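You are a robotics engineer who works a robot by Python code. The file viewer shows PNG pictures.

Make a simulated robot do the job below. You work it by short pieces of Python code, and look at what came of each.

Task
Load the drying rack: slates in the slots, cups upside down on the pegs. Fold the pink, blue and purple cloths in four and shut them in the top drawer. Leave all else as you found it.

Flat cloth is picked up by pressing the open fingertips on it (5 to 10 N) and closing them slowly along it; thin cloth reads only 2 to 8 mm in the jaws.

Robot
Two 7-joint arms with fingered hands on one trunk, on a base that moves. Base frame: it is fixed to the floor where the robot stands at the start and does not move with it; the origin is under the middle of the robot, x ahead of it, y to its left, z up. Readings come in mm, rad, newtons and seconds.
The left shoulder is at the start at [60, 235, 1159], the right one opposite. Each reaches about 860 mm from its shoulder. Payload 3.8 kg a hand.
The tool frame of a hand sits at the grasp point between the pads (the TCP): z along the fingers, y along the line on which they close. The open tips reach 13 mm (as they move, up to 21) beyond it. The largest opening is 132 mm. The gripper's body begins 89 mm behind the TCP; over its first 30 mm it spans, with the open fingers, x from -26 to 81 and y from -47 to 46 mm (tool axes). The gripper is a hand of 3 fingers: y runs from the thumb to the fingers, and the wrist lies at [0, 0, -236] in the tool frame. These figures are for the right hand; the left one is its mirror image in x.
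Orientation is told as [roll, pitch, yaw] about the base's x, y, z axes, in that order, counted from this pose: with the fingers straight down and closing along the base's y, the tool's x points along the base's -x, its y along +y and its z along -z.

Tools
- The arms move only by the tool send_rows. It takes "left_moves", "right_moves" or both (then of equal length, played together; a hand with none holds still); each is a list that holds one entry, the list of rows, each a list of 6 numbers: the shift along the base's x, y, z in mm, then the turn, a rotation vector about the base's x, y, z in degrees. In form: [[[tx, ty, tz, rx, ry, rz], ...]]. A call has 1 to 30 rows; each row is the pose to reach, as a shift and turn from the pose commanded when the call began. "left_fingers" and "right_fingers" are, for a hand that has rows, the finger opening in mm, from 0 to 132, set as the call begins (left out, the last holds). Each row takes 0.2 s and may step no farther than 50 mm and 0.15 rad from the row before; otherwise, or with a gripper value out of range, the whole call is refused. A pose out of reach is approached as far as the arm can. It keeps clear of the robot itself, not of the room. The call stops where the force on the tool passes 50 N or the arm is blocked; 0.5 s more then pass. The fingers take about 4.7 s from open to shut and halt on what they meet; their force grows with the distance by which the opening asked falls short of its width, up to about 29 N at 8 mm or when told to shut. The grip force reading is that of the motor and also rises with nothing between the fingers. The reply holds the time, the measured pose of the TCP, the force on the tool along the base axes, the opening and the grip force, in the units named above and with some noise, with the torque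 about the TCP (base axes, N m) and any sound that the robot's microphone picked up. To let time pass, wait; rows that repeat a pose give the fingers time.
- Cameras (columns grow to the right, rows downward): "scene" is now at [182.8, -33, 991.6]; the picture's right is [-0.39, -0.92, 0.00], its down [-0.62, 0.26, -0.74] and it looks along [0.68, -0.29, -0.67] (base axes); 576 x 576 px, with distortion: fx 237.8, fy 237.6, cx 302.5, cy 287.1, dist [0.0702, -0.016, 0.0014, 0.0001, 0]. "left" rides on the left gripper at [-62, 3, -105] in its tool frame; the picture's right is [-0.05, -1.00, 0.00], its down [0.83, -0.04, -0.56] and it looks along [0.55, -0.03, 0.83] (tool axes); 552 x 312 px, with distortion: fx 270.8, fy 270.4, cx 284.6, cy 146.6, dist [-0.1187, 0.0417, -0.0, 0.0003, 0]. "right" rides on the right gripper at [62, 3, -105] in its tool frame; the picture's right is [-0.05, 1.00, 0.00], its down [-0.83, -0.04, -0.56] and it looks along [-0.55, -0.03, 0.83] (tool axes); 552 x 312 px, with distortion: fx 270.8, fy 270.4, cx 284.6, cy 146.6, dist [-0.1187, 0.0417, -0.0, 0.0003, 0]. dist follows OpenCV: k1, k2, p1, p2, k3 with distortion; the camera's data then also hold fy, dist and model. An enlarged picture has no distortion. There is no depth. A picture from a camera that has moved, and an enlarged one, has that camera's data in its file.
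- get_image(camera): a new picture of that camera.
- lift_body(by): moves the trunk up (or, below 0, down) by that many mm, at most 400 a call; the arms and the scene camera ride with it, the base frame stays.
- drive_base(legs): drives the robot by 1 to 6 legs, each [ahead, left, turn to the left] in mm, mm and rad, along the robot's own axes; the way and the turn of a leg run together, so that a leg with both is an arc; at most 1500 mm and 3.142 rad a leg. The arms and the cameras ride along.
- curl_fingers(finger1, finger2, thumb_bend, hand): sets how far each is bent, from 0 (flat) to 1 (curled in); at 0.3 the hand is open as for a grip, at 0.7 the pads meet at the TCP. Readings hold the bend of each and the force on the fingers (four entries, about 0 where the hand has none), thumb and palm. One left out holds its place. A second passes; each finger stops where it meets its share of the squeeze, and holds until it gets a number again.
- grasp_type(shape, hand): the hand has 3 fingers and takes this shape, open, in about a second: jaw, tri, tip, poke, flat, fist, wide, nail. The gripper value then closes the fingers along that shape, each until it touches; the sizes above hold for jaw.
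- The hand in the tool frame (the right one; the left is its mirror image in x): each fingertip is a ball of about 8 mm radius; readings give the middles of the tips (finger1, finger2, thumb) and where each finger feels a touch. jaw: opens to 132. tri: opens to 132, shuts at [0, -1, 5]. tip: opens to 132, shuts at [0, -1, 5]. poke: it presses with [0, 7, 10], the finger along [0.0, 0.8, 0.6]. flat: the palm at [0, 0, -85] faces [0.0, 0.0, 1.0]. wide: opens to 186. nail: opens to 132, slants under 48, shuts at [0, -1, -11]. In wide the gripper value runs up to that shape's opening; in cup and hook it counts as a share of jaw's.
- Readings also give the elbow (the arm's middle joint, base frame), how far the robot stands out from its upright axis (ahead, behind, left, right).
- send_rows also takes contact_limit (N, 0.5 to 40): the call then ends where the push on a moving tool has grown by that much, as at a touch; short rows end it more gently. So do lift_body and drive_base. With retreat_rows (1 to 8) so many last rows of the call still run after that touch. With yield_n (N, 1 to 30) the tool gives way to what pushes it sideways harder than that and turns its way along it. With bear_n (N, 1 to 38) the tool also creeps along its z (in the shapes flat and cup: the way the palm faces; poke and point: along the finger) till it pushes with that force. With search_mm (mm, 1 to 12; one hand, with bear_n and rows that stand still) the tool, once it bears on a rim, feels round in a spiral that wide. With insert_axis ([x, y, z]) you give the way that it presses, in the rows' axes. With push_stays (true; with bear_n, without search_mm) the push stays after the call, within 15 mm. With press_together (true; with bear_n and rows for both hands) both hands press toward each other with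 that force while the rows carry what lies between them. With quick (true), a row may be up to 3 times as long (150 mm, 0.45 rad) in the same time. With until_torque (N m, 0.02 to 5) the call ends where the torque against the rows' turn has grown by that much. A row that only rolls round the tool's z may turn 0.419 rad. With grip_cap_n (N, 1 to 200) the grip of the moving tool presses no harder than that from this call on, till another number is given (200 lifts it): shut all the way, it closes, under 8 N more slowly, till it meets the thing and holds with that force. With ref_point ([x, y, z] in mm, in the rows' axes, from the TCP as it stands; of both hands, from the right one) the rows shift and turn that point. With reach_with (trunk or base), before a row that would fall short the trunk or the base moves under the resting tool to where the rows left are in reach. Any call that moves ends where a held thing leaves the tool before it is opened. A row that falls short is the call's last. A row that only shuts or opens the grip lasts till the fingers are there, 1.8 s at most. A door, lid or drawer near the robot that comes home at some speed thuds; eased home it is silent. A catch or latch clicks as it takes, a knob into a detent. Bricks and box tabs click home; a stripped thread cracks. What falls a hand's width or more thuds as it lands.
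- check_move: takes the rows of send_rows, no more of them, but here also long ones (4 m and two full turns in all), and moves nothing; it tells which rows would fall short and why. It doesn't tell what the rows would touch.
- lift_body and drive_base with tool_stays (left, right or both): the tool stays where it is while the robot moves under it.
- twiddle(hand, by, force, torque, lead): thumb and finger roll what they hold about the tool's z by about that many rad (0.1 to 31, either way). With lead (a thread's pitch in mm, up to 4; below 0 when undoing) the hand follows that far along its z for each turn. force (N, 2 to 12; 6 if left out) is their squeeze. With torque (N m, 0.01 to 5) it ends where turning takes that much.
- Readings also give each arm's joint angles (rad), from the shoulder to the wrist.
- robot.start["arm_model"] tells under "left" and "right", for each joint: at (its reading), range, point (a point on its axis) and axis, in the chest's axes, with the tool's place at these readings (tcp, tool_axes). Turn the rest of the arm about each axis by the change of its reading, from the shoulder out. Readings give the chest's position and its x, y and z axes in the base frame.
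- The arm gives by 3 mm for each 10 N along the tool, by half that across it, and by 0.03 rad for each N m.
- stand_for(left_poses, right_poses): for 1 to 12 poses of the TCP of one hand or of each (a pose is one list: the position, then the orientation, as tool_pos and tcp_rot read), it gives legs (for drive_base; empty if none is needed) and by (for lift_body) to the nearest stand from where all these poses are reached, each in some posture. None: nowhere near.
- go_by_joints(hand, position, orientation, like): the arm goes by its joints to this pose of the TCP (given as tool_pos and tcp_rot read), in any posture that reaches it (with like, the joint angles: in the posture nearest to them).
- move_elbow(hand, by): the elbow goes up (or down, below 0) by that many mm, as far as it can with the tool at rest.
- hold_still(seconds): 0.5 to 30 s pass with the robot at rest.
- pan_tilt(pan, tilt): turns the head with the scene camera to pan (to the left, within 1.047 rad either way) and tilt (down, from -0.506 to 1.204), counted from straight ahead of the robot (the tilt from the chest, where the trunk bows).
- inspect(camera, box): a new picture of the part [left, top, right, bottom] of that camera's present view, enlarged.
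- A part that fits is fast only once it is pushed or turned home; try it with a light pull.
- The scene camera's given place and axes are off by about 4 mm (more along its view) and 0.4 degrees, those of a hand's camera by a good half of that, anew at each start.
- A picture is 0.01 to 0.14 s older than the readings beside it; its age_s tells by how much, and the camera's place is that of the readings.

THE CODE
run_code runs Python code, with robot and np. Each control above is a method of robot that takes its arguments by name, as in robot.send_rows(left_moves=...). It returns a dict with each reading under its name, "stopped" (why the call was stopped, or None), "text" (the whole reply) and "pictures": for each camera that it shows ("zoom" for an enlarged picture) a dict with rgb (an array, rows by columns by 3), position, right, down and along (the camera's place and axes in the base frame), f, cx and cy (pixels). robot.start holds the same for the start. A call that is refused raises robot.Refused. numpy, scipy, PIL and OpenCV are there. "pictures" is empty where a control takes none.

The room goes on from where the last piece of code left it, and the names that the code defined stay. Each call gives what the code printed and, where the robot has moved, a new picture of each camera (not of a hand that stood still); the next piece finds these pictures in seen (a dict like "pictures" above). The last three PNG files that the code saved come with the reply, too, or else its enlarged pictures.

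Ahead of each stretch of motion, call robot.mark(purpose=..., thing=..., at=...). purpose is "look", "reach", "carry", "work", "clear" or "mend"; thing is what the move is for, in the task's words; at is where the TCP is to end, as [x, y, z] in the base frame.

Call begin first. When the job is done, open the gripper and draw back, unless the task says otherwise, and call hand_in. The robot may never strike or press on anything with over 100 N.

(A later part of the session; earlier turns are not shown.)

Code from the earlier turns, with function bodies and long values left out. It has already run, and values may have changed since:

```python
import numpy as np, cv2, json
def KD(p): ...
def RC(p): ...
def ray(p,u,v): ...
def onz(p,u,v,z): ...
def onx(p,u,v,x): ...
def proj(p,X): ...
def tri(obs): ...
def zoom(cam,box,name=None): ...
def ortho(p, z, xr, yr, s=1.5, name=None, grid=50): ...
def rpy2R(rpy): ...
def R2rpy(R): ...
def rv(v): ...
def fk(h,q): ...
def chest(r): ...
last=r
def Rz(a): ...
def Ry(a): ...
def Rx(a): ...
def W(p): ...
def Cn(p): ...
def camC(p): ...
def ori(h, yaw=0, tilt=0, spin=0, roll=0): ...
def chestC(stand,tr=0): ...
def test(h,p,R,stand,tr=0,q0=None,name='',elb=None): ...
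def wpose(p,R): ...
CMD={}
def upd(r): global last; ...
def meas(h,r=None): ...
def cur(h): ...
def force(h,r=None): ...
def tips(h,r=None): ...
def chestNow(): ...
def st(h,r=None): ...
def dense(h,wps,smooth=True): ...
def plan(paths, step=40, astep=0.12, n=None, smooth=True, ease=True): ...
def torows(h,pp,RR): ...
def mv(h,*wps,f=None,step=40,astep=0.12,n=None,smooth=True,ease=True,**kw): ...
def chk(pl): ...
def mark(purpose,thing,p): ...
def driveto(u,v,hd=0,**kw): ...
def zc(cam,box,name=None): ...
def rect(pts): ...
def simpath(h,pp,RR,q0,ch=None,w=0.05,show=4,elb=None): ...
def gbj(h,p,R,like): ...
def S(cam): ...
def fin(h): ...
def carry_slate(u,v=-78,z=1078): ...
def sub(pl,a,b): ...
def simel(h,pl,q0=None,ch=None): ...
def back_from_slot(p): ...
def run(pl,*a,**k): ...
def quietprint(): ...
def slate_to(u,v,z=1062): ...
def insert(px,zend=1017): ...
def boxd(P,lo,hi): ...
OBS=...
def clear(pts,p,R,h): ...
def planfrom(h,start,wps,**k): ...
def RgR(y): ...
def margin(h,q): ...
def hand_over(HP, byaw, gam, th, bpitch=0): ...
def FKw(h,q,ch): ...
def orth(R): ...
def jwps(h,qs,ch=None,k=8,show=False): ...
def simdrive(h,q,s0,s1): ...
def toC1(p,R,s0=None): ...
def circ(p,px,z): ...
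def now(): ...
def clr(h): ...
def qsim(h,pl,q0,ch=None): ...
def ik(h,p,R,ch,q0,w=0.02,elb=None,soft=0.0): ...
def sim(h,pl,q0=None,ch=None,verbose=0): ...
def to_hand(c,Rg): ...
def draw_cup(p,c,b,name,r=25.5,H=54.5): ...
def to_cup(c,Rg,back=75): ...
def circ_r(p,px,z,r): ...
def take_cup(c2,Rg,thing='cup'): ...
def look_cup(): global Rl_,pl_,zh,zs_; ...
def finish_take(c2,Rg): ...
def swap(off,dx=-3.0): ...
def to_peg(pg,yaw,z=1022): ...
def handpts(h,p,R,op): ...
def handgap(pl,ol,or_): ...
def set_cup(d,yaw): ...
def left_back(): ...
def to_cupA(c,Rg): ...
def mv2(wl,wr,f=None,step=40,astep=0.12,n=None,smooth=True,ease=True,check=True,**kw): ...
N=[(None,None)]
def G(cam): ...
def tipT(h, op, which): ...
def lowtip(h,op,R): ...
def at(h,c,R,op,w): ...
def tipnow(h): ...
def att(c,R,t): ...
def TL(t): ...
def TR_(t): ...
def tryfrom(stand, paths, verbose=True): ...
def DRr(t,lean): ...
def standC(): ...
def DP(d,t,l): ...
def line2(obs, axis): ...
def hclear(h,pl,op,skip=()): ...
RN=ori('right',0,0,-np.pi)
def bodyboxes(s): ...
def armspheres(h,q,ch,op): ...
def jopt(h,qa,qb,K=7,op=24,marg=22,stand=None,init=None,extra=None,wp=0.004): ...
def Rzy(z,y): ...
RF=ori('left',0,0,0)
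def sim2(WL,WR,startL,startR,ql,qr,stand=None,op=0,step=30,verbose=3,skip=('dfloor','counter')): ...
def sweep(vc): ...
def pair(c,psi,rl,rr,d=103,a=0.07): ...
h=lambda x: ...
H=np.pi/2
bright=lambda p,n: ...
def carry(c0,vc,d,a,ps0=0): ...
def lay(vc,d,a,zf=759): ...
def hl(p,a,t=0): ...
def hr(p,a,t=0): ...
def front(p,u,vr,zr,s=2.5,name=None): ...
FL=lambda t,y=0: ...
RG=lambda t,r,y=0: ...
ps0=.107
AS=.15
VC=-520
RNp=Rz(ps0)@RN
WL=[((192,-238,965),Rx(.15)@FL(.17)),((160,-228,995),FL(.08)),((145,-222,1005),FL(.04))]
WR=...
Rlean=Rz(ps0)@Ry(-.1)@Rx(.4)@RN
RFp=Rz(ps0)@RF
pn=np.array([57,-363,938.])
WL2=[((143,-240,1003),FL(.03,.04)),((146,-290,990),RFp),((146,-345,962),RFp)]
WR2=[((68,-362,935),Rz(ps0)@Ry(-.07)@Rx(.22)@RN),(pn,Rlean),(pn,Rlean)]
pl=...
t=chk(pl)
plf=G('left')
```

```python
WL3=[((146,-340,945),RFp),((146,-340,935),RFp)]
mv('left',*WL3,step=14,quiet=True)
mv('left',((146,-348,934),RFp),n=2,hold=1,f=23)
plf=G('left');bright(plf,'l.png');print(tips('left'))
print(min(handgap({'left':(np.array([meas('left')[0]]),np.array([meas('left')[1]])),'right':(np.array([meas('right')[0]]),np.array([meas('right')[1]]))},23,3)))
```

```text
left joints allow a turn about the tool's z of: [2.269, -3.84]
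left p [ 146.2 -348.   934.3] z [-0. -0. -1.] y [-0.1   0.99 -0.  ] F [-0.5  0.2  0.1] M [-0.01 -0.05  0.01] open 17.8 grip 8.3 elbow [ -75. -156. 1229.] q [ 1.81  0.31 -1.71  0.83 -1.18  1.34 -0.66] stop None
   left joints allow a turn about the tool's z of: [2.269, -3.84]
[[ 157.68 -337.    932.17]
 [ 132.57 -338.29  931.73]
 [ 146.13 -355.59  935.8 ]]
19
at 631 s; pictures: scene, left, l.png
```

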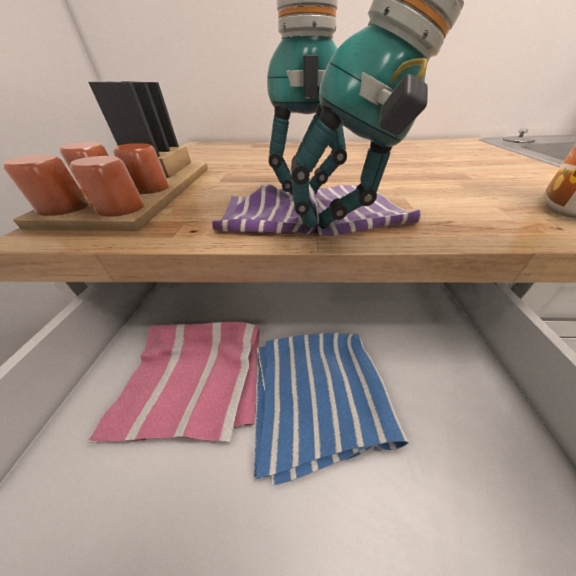

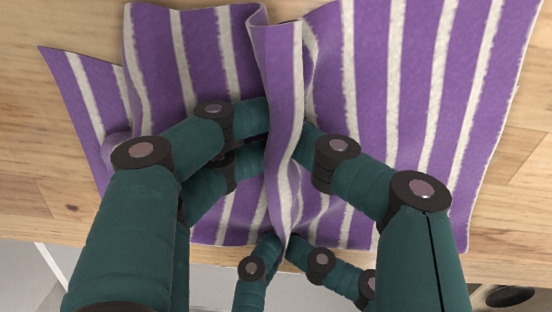

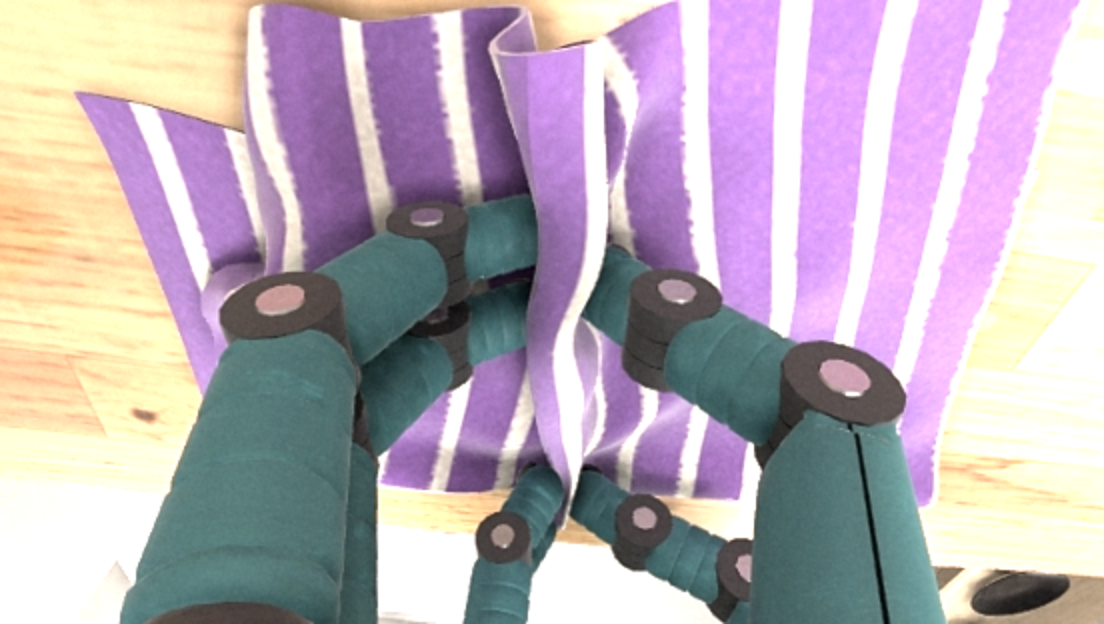

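```python
mark('work','purple cloth',(120,-350,1072))
mv('left',*N,n=1,hold=3,f=0,grip_cap_n=20);fin('left')
pL,pR=meas('left')[0],meas('right')[0];c0=(pL+pR)/2;dd=pL-pR;D=float(np.hypot(dd[0],dd[1]));ps0=float(np.arctan2(dd[1],dd[0]));print(c0,D,ps0)
P_=carry(c0,VC,D,AS,ps0)[:2]
def lowL(P,dz): return [((a[0]-np.array([0,0,d]),a[1]),b) for (a,b),d in zip(P,dz)]
P_=lowL(P_,[6,10])
ql,qr,pl=sim2([a for a,b in P_],[b for a,b in P_],cur('left'),cur('right'),last['left_joint angles'],last['right_joint angles'],op=3,step=28,verbose=2)
t=chk(pl)
if 'every row is in reach' in t:
    run(pl);zc('scene',[170,0,470,260],'z.png');bright(G('left'),'l.png');bright(G('right'),'r.png')
```

```text
left p [ 146.1 -347.9  934.3] z [-0. -0. -1.] y [-0.1   0.99 -0.  ] F [-0.9  0.2  0.1] M [-0.01 -0.05  0.02] open 8.6 grip 19.9 elbow [ -75. -156. 1229.] q [ 1.81  0.31 -1.71  0.83 -1.18  1.34 -0.66] stop None
   left joints allow a turn about the tool's z of: [2.269, -3.84]
[0.1, 0.1, 0.0, 0.1, 0.0, 0.0] [[-11.9, 8.2, 3.4], [12.4, 9.2, 3.9], [-0.1, -9.1, 2.7]] None
[ 101.52 -355.56  934.45] 90.52209674990964 0.1690958508838453
0 [ 146. -347.  948.] e0 gap 20 body 116 lhead obs 99 rbottletop mar 0.63 lJ6 el [ -76. -158. 1234.] [ -95. -718. 1199.]
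2 [ 142. -347. 1000.] e0 gap 25 body 112 lhead obs 102 rbottletop mar 0.47 lJ6 el [ -80. -171. 1251.] [ -97. -718. 1224.]
4 [ 126. -349. 1050.] e0 gap 29 body 115 lhead obs 114 rbottletop mar 0.33 lJ6 el [ -87. -184. 1276.] [-106. -732. 1247.]
5 [ 120. -350. 1062.] e0 gap 30 body 117 lhead obs 119 rbottletop mar 0.30 lJ6 el [ -89. -186. 1282.] [-109. -737. 1253.]
ALL e0 gap 20 body 112 lhead obs 99 rbottletop mar 0.30 lJ6 [ 1.98  0.27 -1.65  0.62 -1.03  1.71 -0.56] [ 1.65  0.94 -1.19  1.73  1.93 -1.27 -0.76]
every row is in reach
left fingertips at the last pose, as now bent (base frame): [[548.0, -210.0, 1058.0], [524.0, -212.0, 1060.0], [539.0, -229.0, 1059.0]]
right fingertips at the last pose, as now bent (base frame): [[435.0, -228.0, 1067.0], [459.0, -226.0, 1069.0], [450.0, -244.0, 1062.0]]
left p [ 118.7 -350.1 1061.4] z [-0.15  0.03 -0.99] y [-0.28  0.96  0.07] F [-0.6  0.   0. ] M [ 0.01 -0.06  0.01] open 7.9 grip 20.2 elbow [ -88. -183. 1282.] q [ 1.97  0.28 -1.64  0.63 -1.03  1.7  -0.56] stop None
right p [  32.4 -377.4 1070.2] z [-0.01  0.42 -0.91] y [-0.32  0.86  0.4 ] F [ 0.5 -0.4  0. ] M [ 0.08 -0.04 -0.04] open 3.0 grip 20.2 elbow [-110. -737. 1256.] q [ 1.66  0.95 -1.21  1.73  1.93 -1.26 -0.76] stop None
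   left joints allow a turn about the tool's z of: [2.443, -3.665] | right joints allow a turn about the tool's z of: [4.363, -2.269]
at 636 s; pictures: scene, right, left, z.png, l.png, r.png
```

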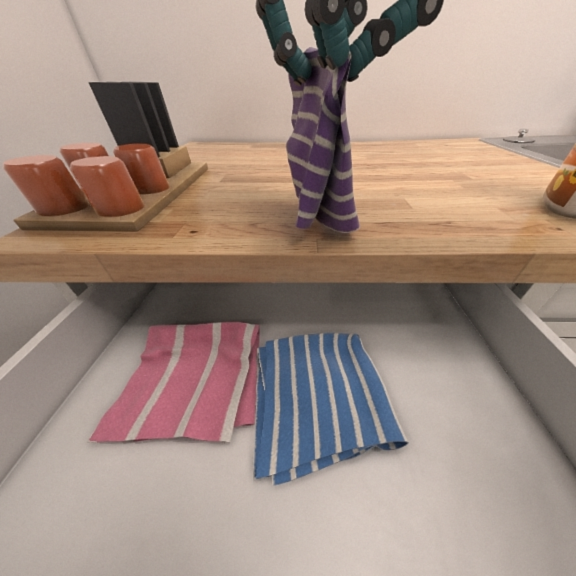

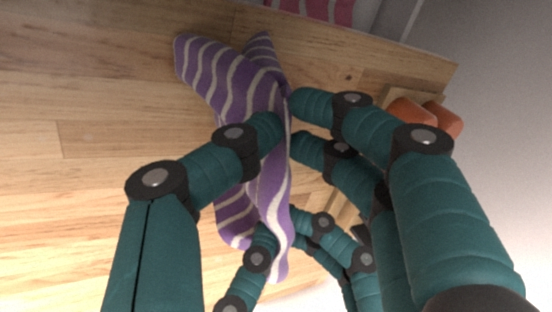

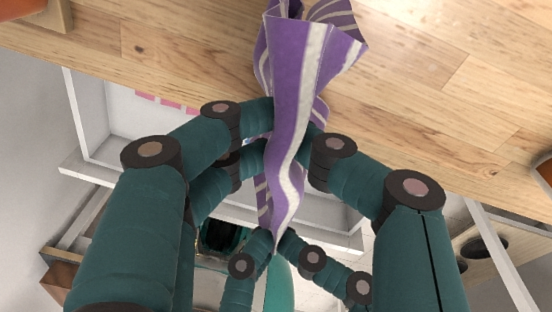

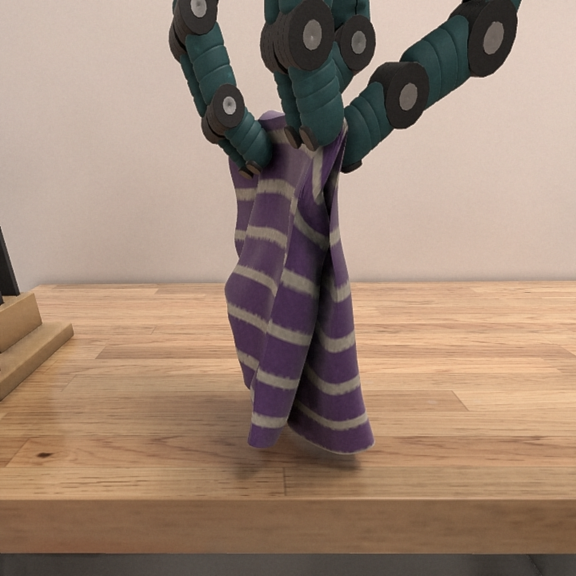

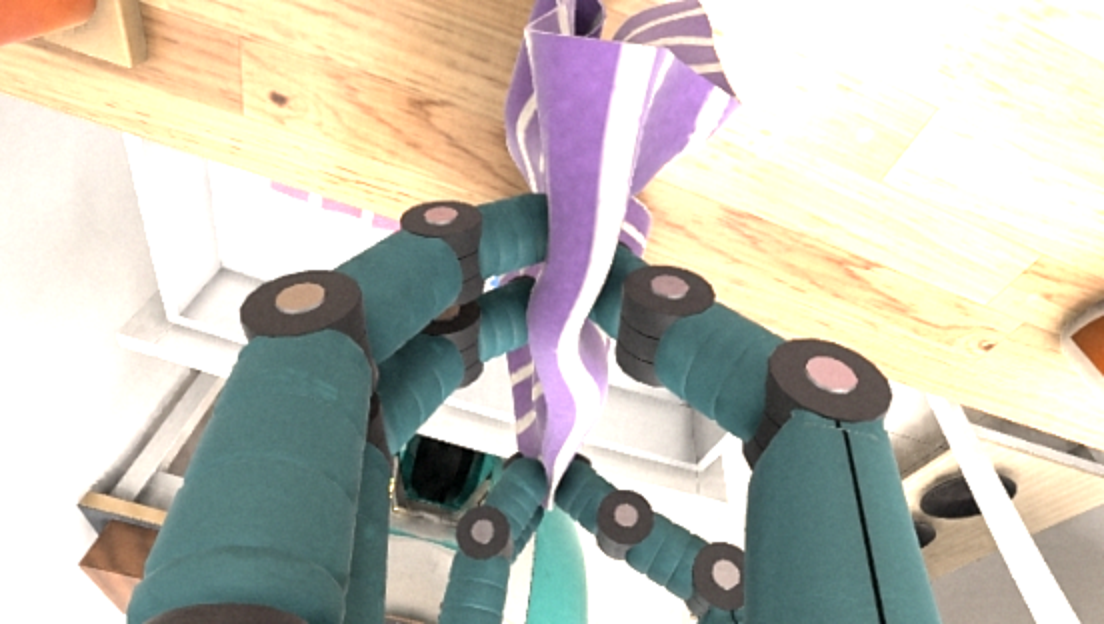

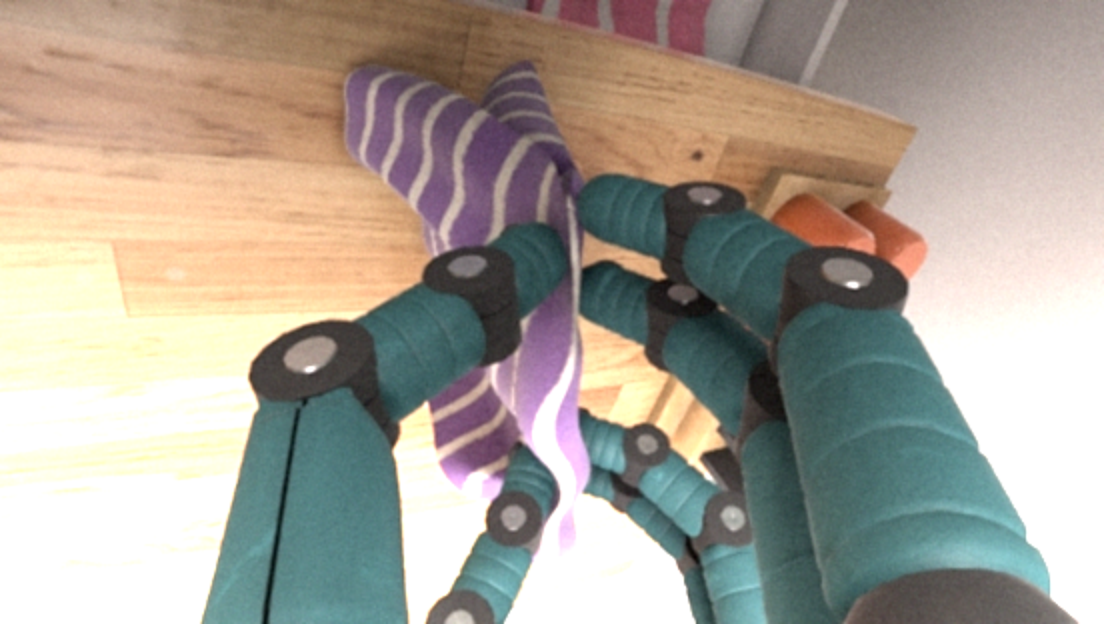

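```python
pl2=G('left')
print(tri([(plf,h(1020),h(594)),(pl2,h(968),h(496))]))
for z in (0,200,400,600): print(z,onz(pl2,h(870),h(520),z).round(0),onz(pl2,h(925),h(458),z).round(0),onz(pl2,h(968),h(496),z).round(0))
zc('left',[380,170,552,312],'z.png')
```

```text
(array([ -68.7 , -699.17,  914.4 ]), [41.7, 41.7])
0 [-1516. -2256.     0.] [-1034. -2104.     0.] [-1183. -2483.     0.]
200 [-1221. -1924.   200.] [ -822. -1798.   200.] [ -945. -2111.   200.]
400 [ -926. -1591.   400.] [ -610. -1492.   400.] [ -708. -1739.   400.]
600 [ -630. -1258.   600.] [ -398. -1185.   600.] [ -470. -1368.   600.]
at 637 s; pictures: z.png
```

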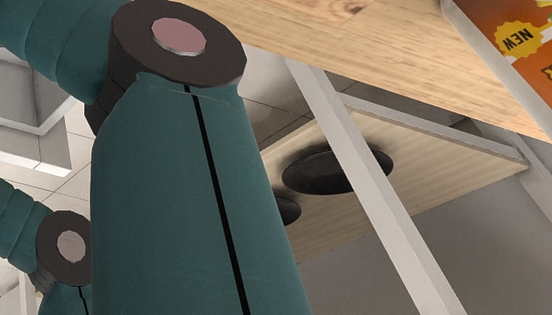

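```python
mark('carry','purple cloth',(12,-468,1070))
driveto(-438,-440,0.01)
st('left');st('right')
p=G('scene');ortho(p,760,(-260,60),(-680,-250),2.2,'o.png',25);ortho(p,845,(-260,60),(-680,-250),2.2,'o2.png',25)
```

```text
stand [-437.38 -438.3     0.01] None [640.0, 280.0, 310.0, 450.0]
left p [  99.2 -438.2 1061.1] z [-0.15  0.03 -0.99] y [-0.29  0.96  0.07] F [-0.9 -0.  -0.1] M [ 0.02 -0.1   0.01] open 7.9 grip 19.9 elbow [-109. -273. 1282.] q [ 1.97  0.28 -1.64  0.63 -1.03  1.7  -0.56] stop None
right p [  12.6 -465.8 1070.1] z [-0.01  0.42 -0.91] y [-0.32  0.86  0.4 ] F [ 0.9 -0.5 -0.3] M [ 0.12  0.01 -0.02] open 3.0 grip 20.4 elbow [-129. -827. 1256.] q [ 1.66  0.95 -1.21  1.74  1.93 -1.25 -0.76] stop None
at 639 s; pictures: scene, right, left, o.png, o2.png
```

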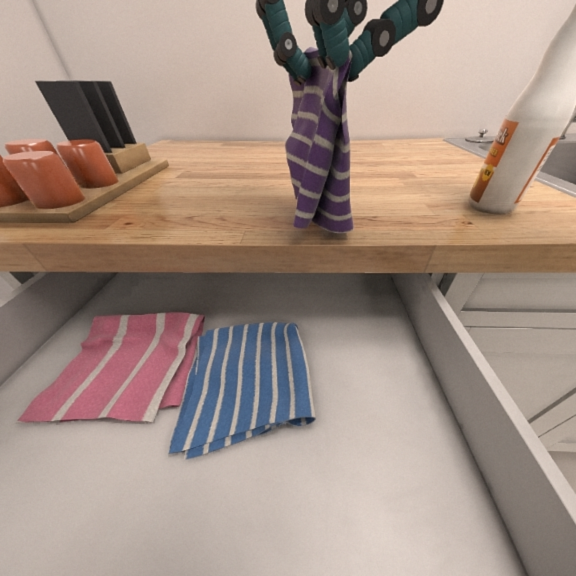

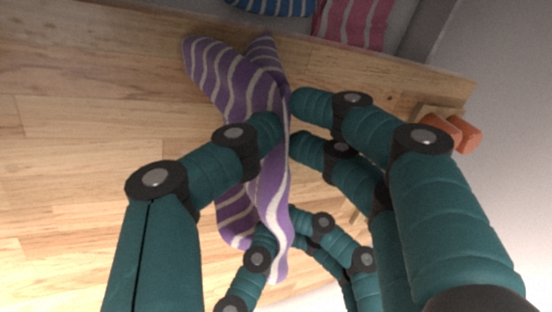

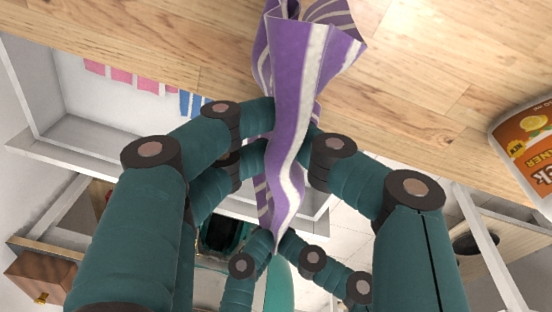

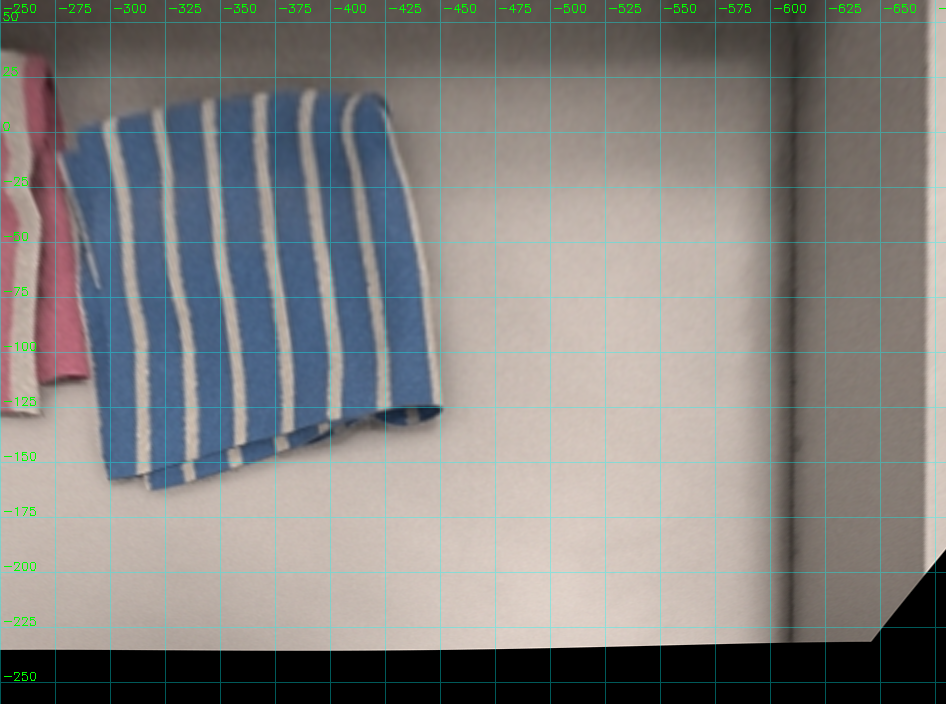

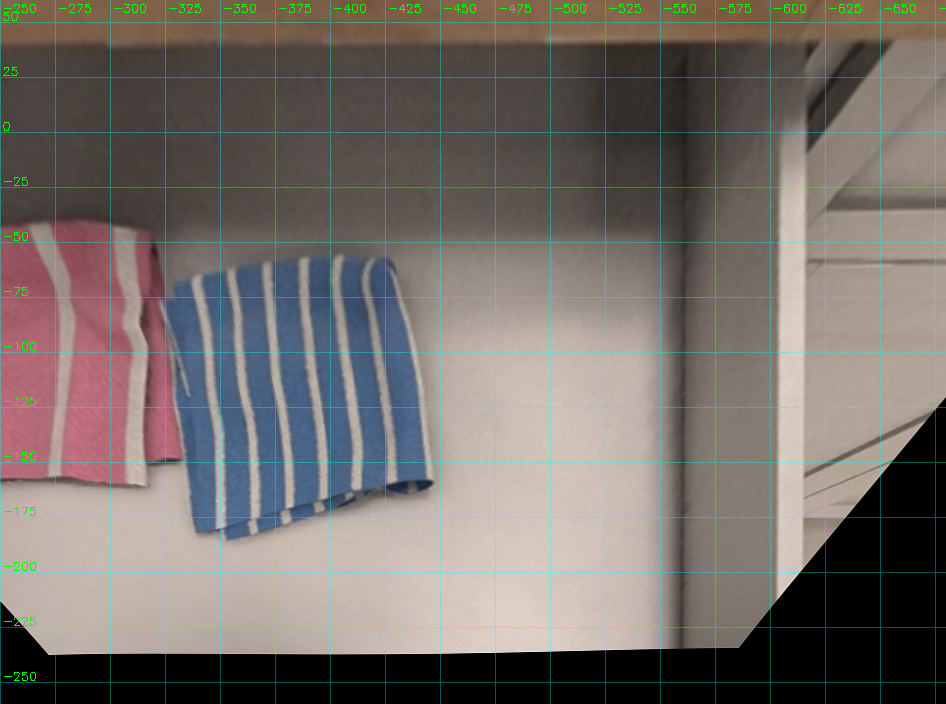

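```python
OBS['dright']=([-260,-620,750],[30,-607,843])
def pr2(c,psi,rl,rr,aL,aR,dz=0,d=None):
    d=d or D;c=np.array(c,float);e=Rz(psi)@np.array([d/2,0,0])
    return (c+e-np.array([0,0,dz]),Rz(psi)@Ry(aL)@Rx(rl)@RF),(c-e,Rz(psi)@Ry(-aR)@Rx(rr)@RN)
VC=-525;zf=759
P_=[pr2((-5,-480,1072),.65,.18,.44,.15,.14,9),pr2((-70,-505,1062),1.05,.3,.46,.17,.13,9),pr2((-130,VC,1020),1.42,.45,.5,.19,.11,9),
    pr2((-170,VC,970),H,.54,.56,.21,.09,10),pr2((-196,VC,918),H,.6,.6,.22,.08,10),pr2((-180,VC,892),H,.53,.53,.22,.08,10),pr2((-143,VC,864),H,.42,.42,.22,.08,9),
    pr2((-100,VC,823),H,.25,.25,.22,.08,6),pr2((-66,VC,795),H,.03,.03,.22,.08,3),pr2((-34,VC,789),H,-.25,-.25,.22,.08,0)]
ql,qr,pl=sim2([a for a,b in P_],[b for a,b in P_],cur('left'),cur('right'),last['left_joint angles'],last['right_joint angles'],op=5,step=26,verbose=2)
t=chk(pl)
```

```text
0 [  89. -441. 1062.] e0 gap 31 body 125 lhead obs 104 rbottletop mar 0.31 lJ6 el [-108. -264. 1287.] [-133. -833. 1255.]
2 [  46. -450. 1063.] e0 gap 31 body 135 rhead obs 106 rbottletop mar 0.35 lJ6 el [-110. -244. 1304.] [-147. -857. 1248.]
4 [   3. -457. 1061.] e0 gap 30 body 121 rhead obs 107 rbottletop mar 0.40 lJ6 el [-112. -229. 1316.] [-156. -871. 1242.]
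6 [ -40. -464. 1055.] e0 gap 30 body 100 rhead obs 104 rbottletop mar 0.48 lJ6 el [-115. -214. 1325.] [-161. -878. 1235.]
8 [ -83. -474. 1039.] e0 gap 29 body 86 rhead obs 99 rbottletop mar 0.44 rJ6 el [-115. -203. 1326.] [-162. -881. 1225.]
10 [-123. -480. 1011.] e0 gap 27 body 67 rhead obs 100 rbottletop mar 0.39 rJ6 el [-112. -191. 1318.] [-158. -878. 1209.]
12 [-157. -480.  977.] e0 gap 26 body 36 lhead obs 109 rbottletop mar 0.39 rJ6 el [-108. -180. 1303.] [-153. -872. 1189.]
14 [-186. -480.  937.] e0 gap 25 body 13 lhead obs 85 ldfront mar 0.43 rJ6 el [-101. -180. 1277.] [-153. -869. 1165.]
16 [-190. -480.  893.] e0 gap 25 body 25 lhead obs 53 rdright mar 0.46 rJ4 el [ -95. -187. 1251.] [-156. -868. 1143.]
18 [-153. -480.  862.] e0 gap 27 body 68 lhead obs 27 rdright mar 0.53 rJ4 el [ -94. -194. 1244.] [-154. -863. 1135.]
20 [-117. -480.  832.] e0 gap 29 body 96 lhead obs 15 rdright mar 0.58 lJ3 el [ -94. -205. 1240.] [-153. -859. 1126.]
22 [ -82. -480.  801.] e0 gap 30 body 94 lhead obs 10 rdright mar 0.45 lJ3 el [ -95. -228. 1247.] [-156. -858. 1115.]
24 [ -52. -480.  790.] e0 gap 30 body 69 lhead obs 6 rdright mar 0.18 lJ3 el [-116. -297. 1285.] [-162. -863. 1107.]
26 [ -34. -480.  789.] e0 gap 29 body 68 lhead obs 7 rdright mar 0.34 lJ3 el [-101. -257. 1257.] [-167. -866. 1099.]
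ALL e0 gap 25 body 8 lhead obs 6 rdright mar 0.18 lJ3 [ 1.93  0.28 -2.22  1.76 -2.06  0.49  2.26] [ 1.11  0.92 -1.39  2.04  0.9  -1.22 -1.66]
every row is in reach
left fingertips at the last pose, as now bent (base frame): [[361.0, -315.0, 790.0], [357.0, -338.0, 794.0], [375.0, -328.0, 797.0]]
right fingertips at the last pose, as now bent (base frame): [[346.0, -427.0, 788.0], [351.0, -403.0, 790.0], [365.0, -418.0, 796.0]]
at 641 s; pictures: scene
```

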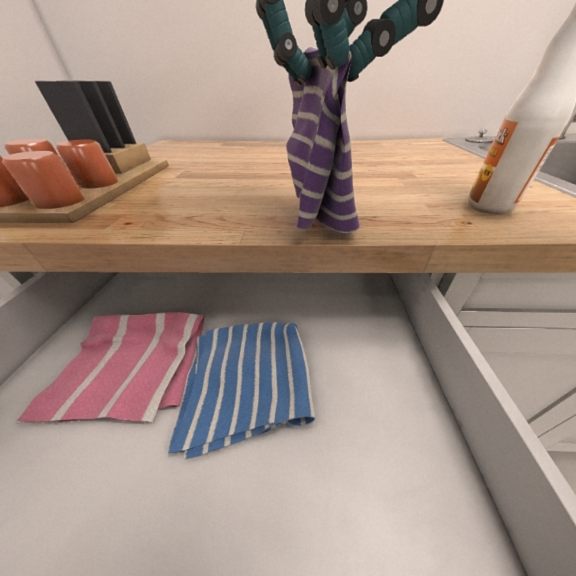

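```python
mark('carry','purple cloth',(-34,VC,789))
n_=len(pl['left'][0]);run(sub(pl,0,22))
p=G('scene');ortho(p,763,(-260,60),(-680,-250),2.2,'o.png',25)
bright(G('left'),'l.png');bright(G('right'),'r.png')
```

```text
left p [-100.  -480.8  824.7] z [-0.24 -0.21 -0.95] y [-0.97  0.06  0.23] F [-0.  -0.4 -0.1] M [ 0.01 -0.01  0.01] open 6.9 grip 19.7 elbow [ -95. -207. 1240.] q [ 1.82  0.43 -2.    1.66 -1.01  0.7   1.15] stop None
right p [-100.7 -571.1  829.2] z [-0.24  0.08 -0.97] y [-0.97 -0.02  0.24] F [0.6 0.3 0.5] M [ 0.06  0.02 -0.03] open 3.0 grip 19.4 elbow [-155. -860. 1121.] q [ 1.19  0.92 -1.32  1.93  1.54 -1.38 -1.92] stop None
   left joints allow a turn about the tool's z of: [4.189, -2.793] | right joints allow a turn about the tool's z of: [4.887, -1.047]
at 647 s; pictures: scene, right, left, o.png, l.png, r.png
```

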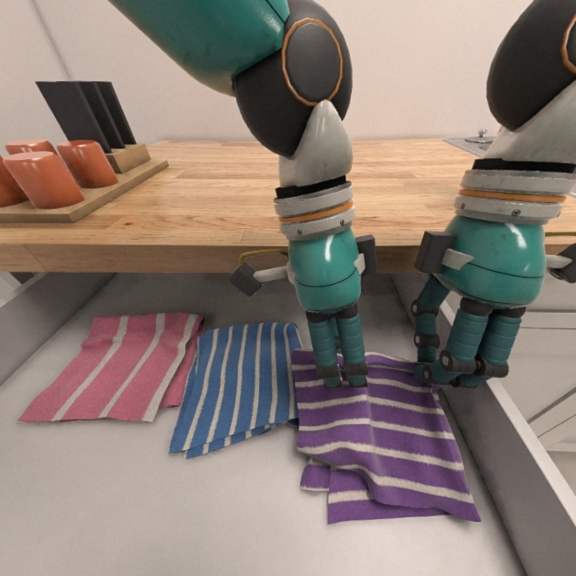

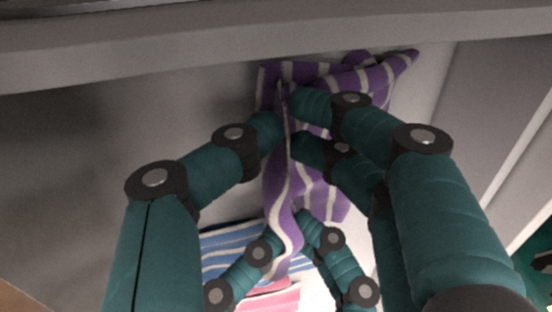

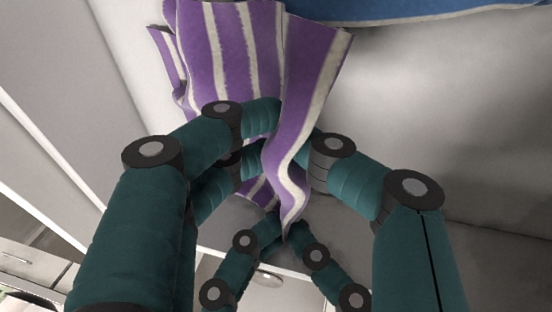

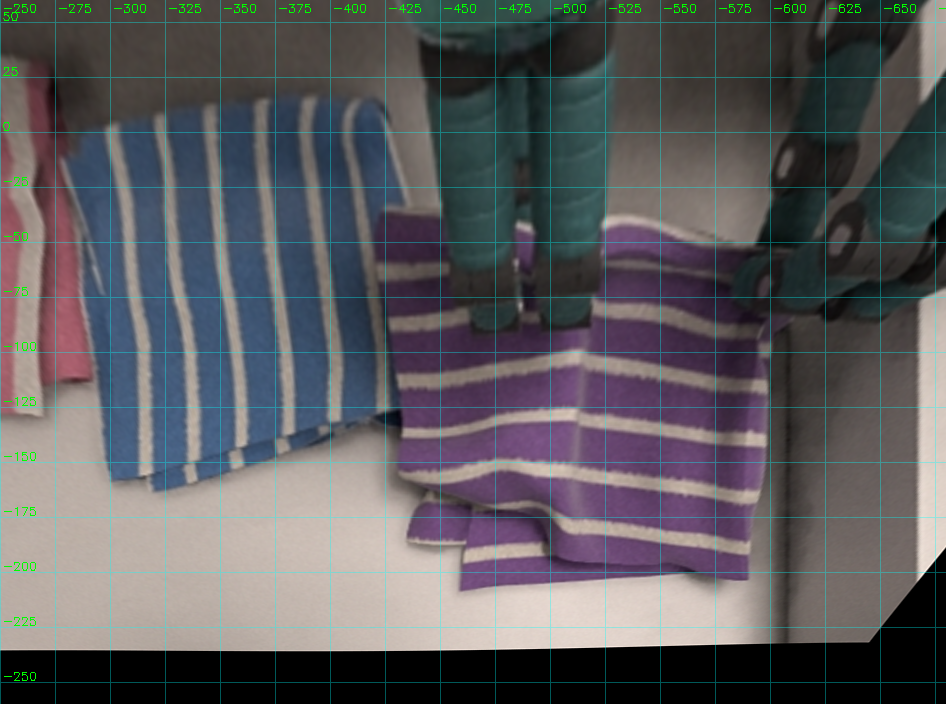

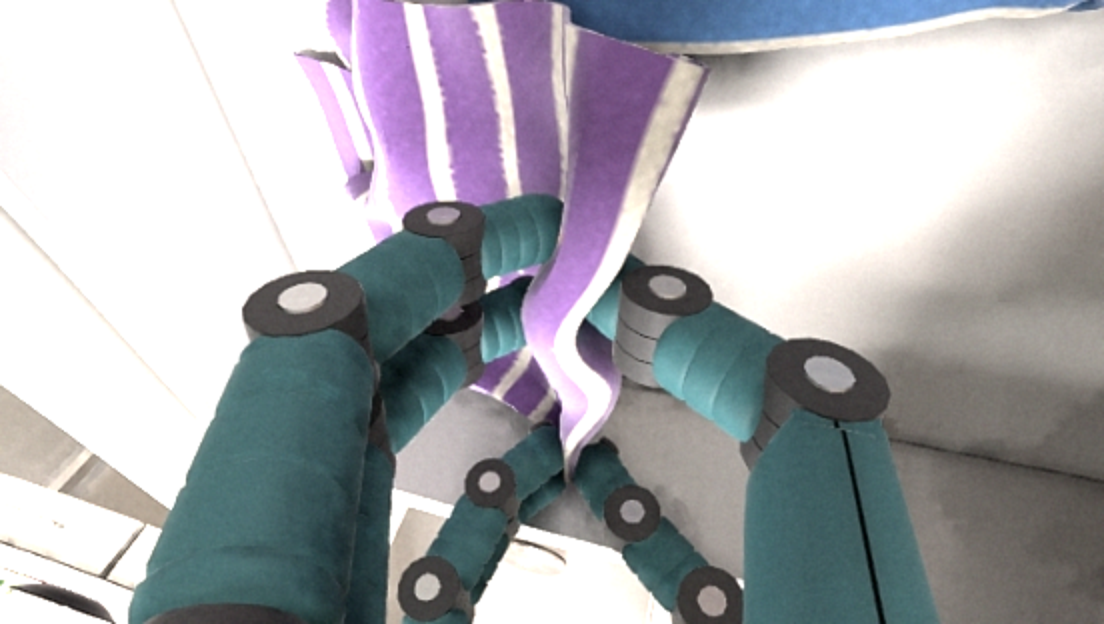

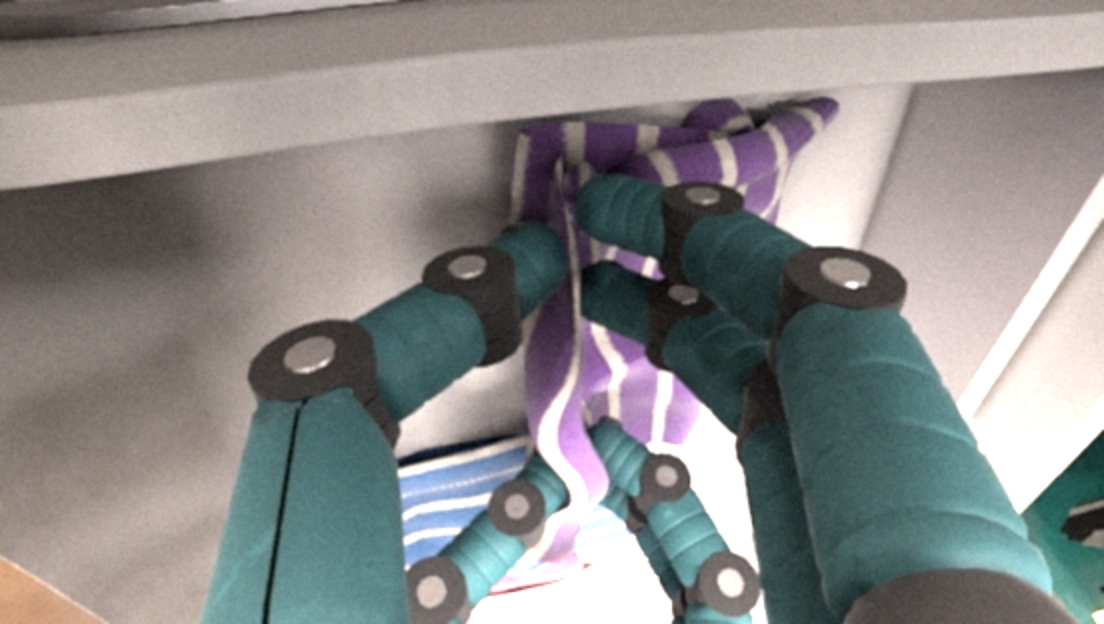

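```python
WL=[a for a,b in P_[-2:]];WR=[b for a,b in P_[-2:]]
pl=plan({'left':WL,'right':WR},step=18)
run(pl,contact_limit=8)
p=G('scene');ortho(p,763,(-260,60),(-680,-250),2.2,'o.png',25)
bright(G('left'),'l.png');bright(G('right'),'r.png')
```

```text
left p [ -34.5 -480.4  793.6] z [ 0.26 -0.21 -0.94] y [-0.97 -0.05 -0.25] F [-0.  -1.1  0.2] M [0.01 0.01 0.  ] open 5.6 grip 20.0 elbow [-111. -285. 1277.] q [ 2.02  0.22 -2.31  1.77 -2.11  0.4   2.4 ] stop None
right p [ -34.3 -570.5  792.9] z [ 0.26  0.08 -0.96] y [-0.97  0.02 -0.25] F [ 0.2  0.9 -0.2] M [0.06 0.05 0.03] open 2.6 grip 20.0 elbow [-167. -868. 1103.] q [ 1.13  0.92 -1.4   2.05  0.9  -1.22 -1.64] stop None
   left joints allow a turn about the tool's z of: [6.283, -2.094] | right joints allow a turn about the tool's z of: [5.76, -2.269]
at 651 s; pictures: scene, right, left, o.png, l.png, r.png
```

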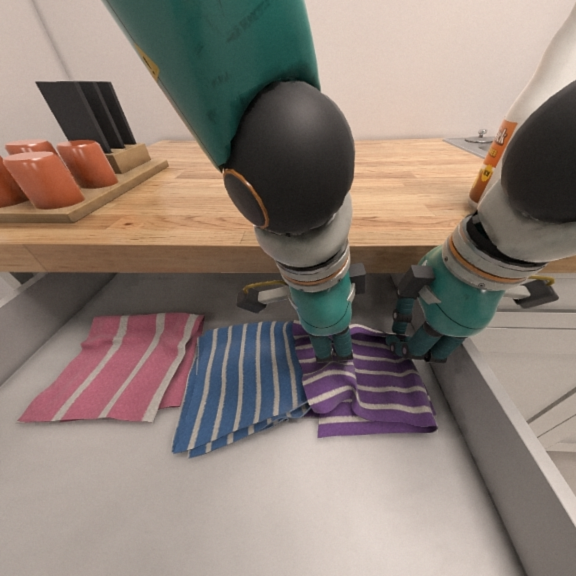

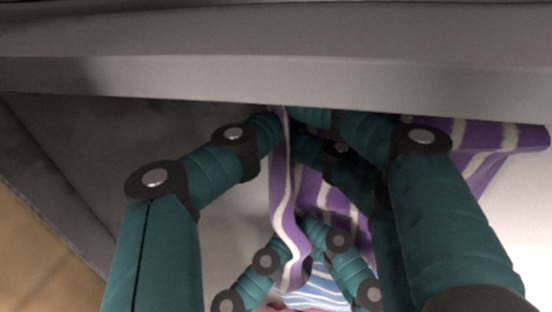

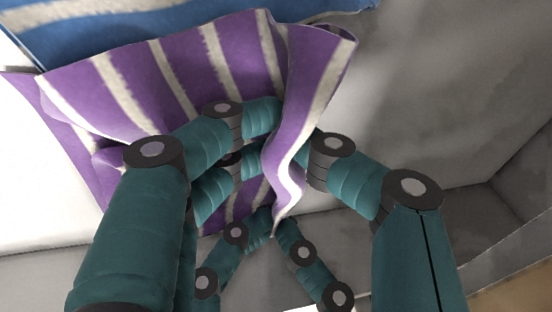

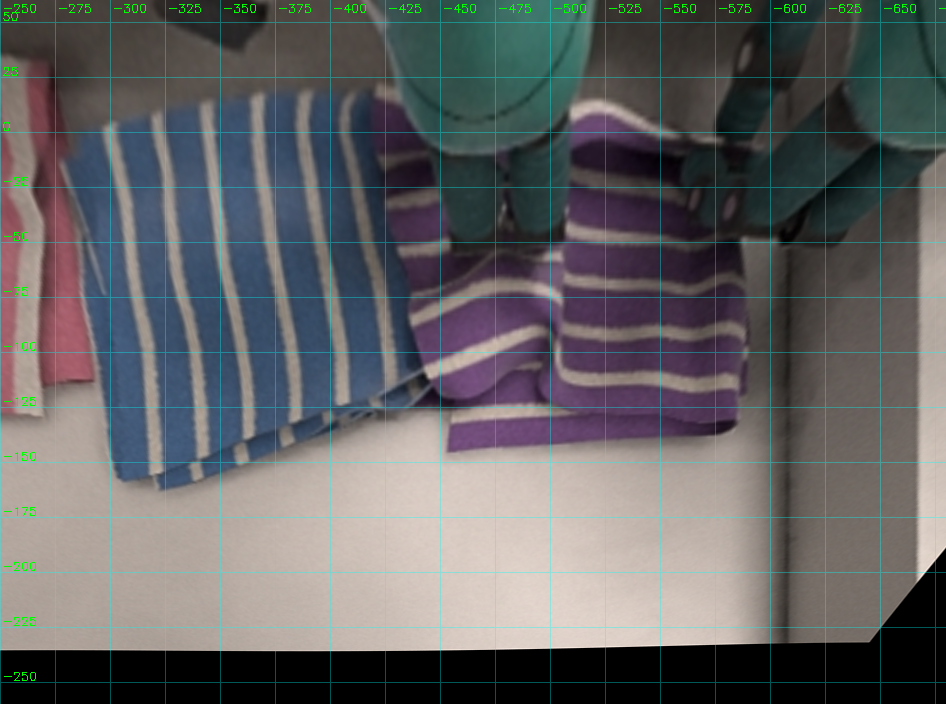

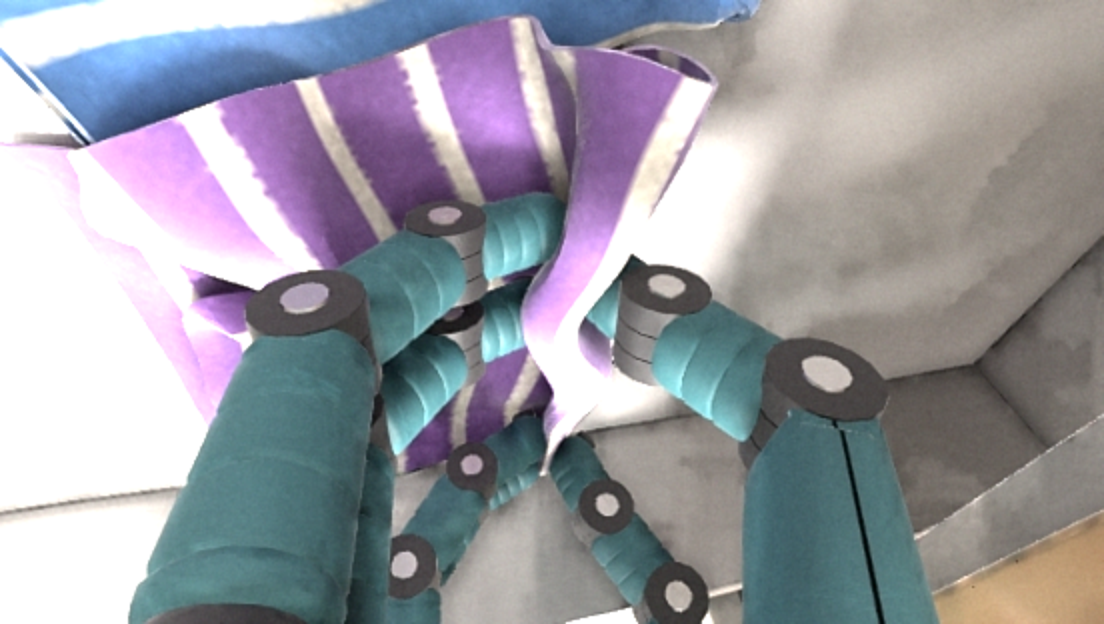

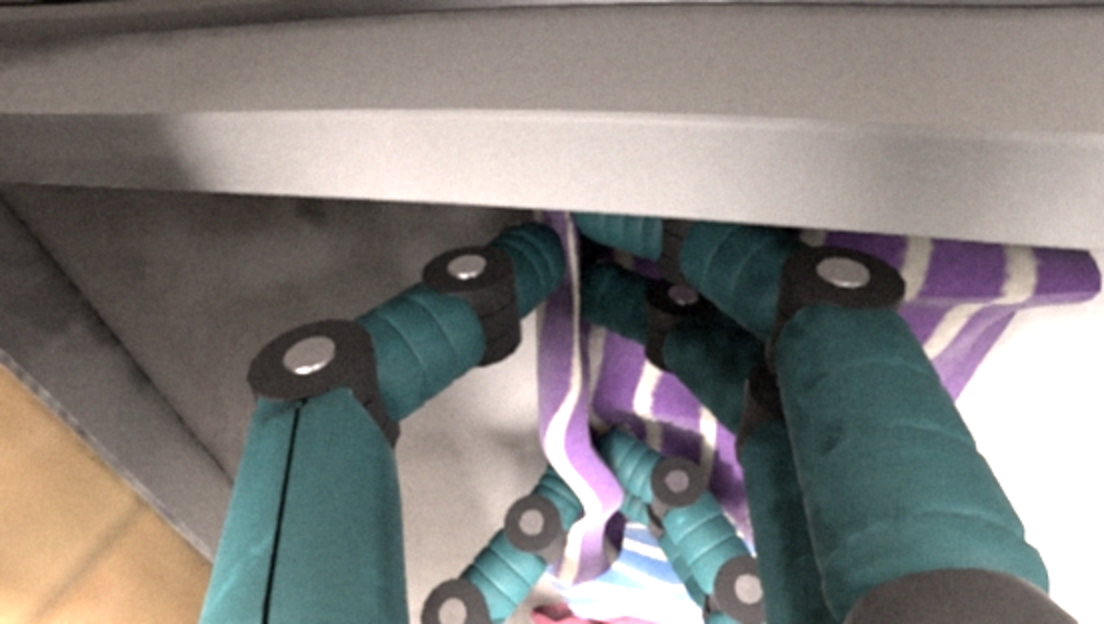

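```python
mark('clear','purple cloth',(-72,VC,868))
a,b=pr2((-30,VC,790),H,-.3,-.3,.22,.08,0)
mv2([a],[b],check=False,n=2,hold=3,f={'left':34,'right':28})
bright(G('left'),'l.png');bright(G('right'),'r.png')
```

```text
left p [ -30.1 -480.1  791.4] z [ 0.3  -0.21 -0.93] y [-0.95 -0.07 -0.3 ] F [-0.1  0.2  0.4] M [-0.01 -0.02  0.01] open 33.7 grip 0.1 elbow [-102. -265. 1260.] q [ 1.95  0.26 -2.24  1.8  -2.21  0.52  2.42] stop None
right p [ -29.6 -570.7  791.7] z [ 0.31  0.08 -0.95] y [-0.95  0.02 -0.3 ] F [-0.1 -0.5 -0.3] M [ 0.07 -0.01  0.02] open 21.4 grip 0.6 elbow [-167. -869. 1099.] q [ 1.12  0.92 -1.41  2.07  0.82 -1.22 -1.61] stop None
   left joints allow a turn about the tool's z of: [6.283, -1.92] | right joints allow a turn about the tool's z of: [5.411, -2.443]
at 653 s; pictures: scene, right, left, l.png, r.png
```

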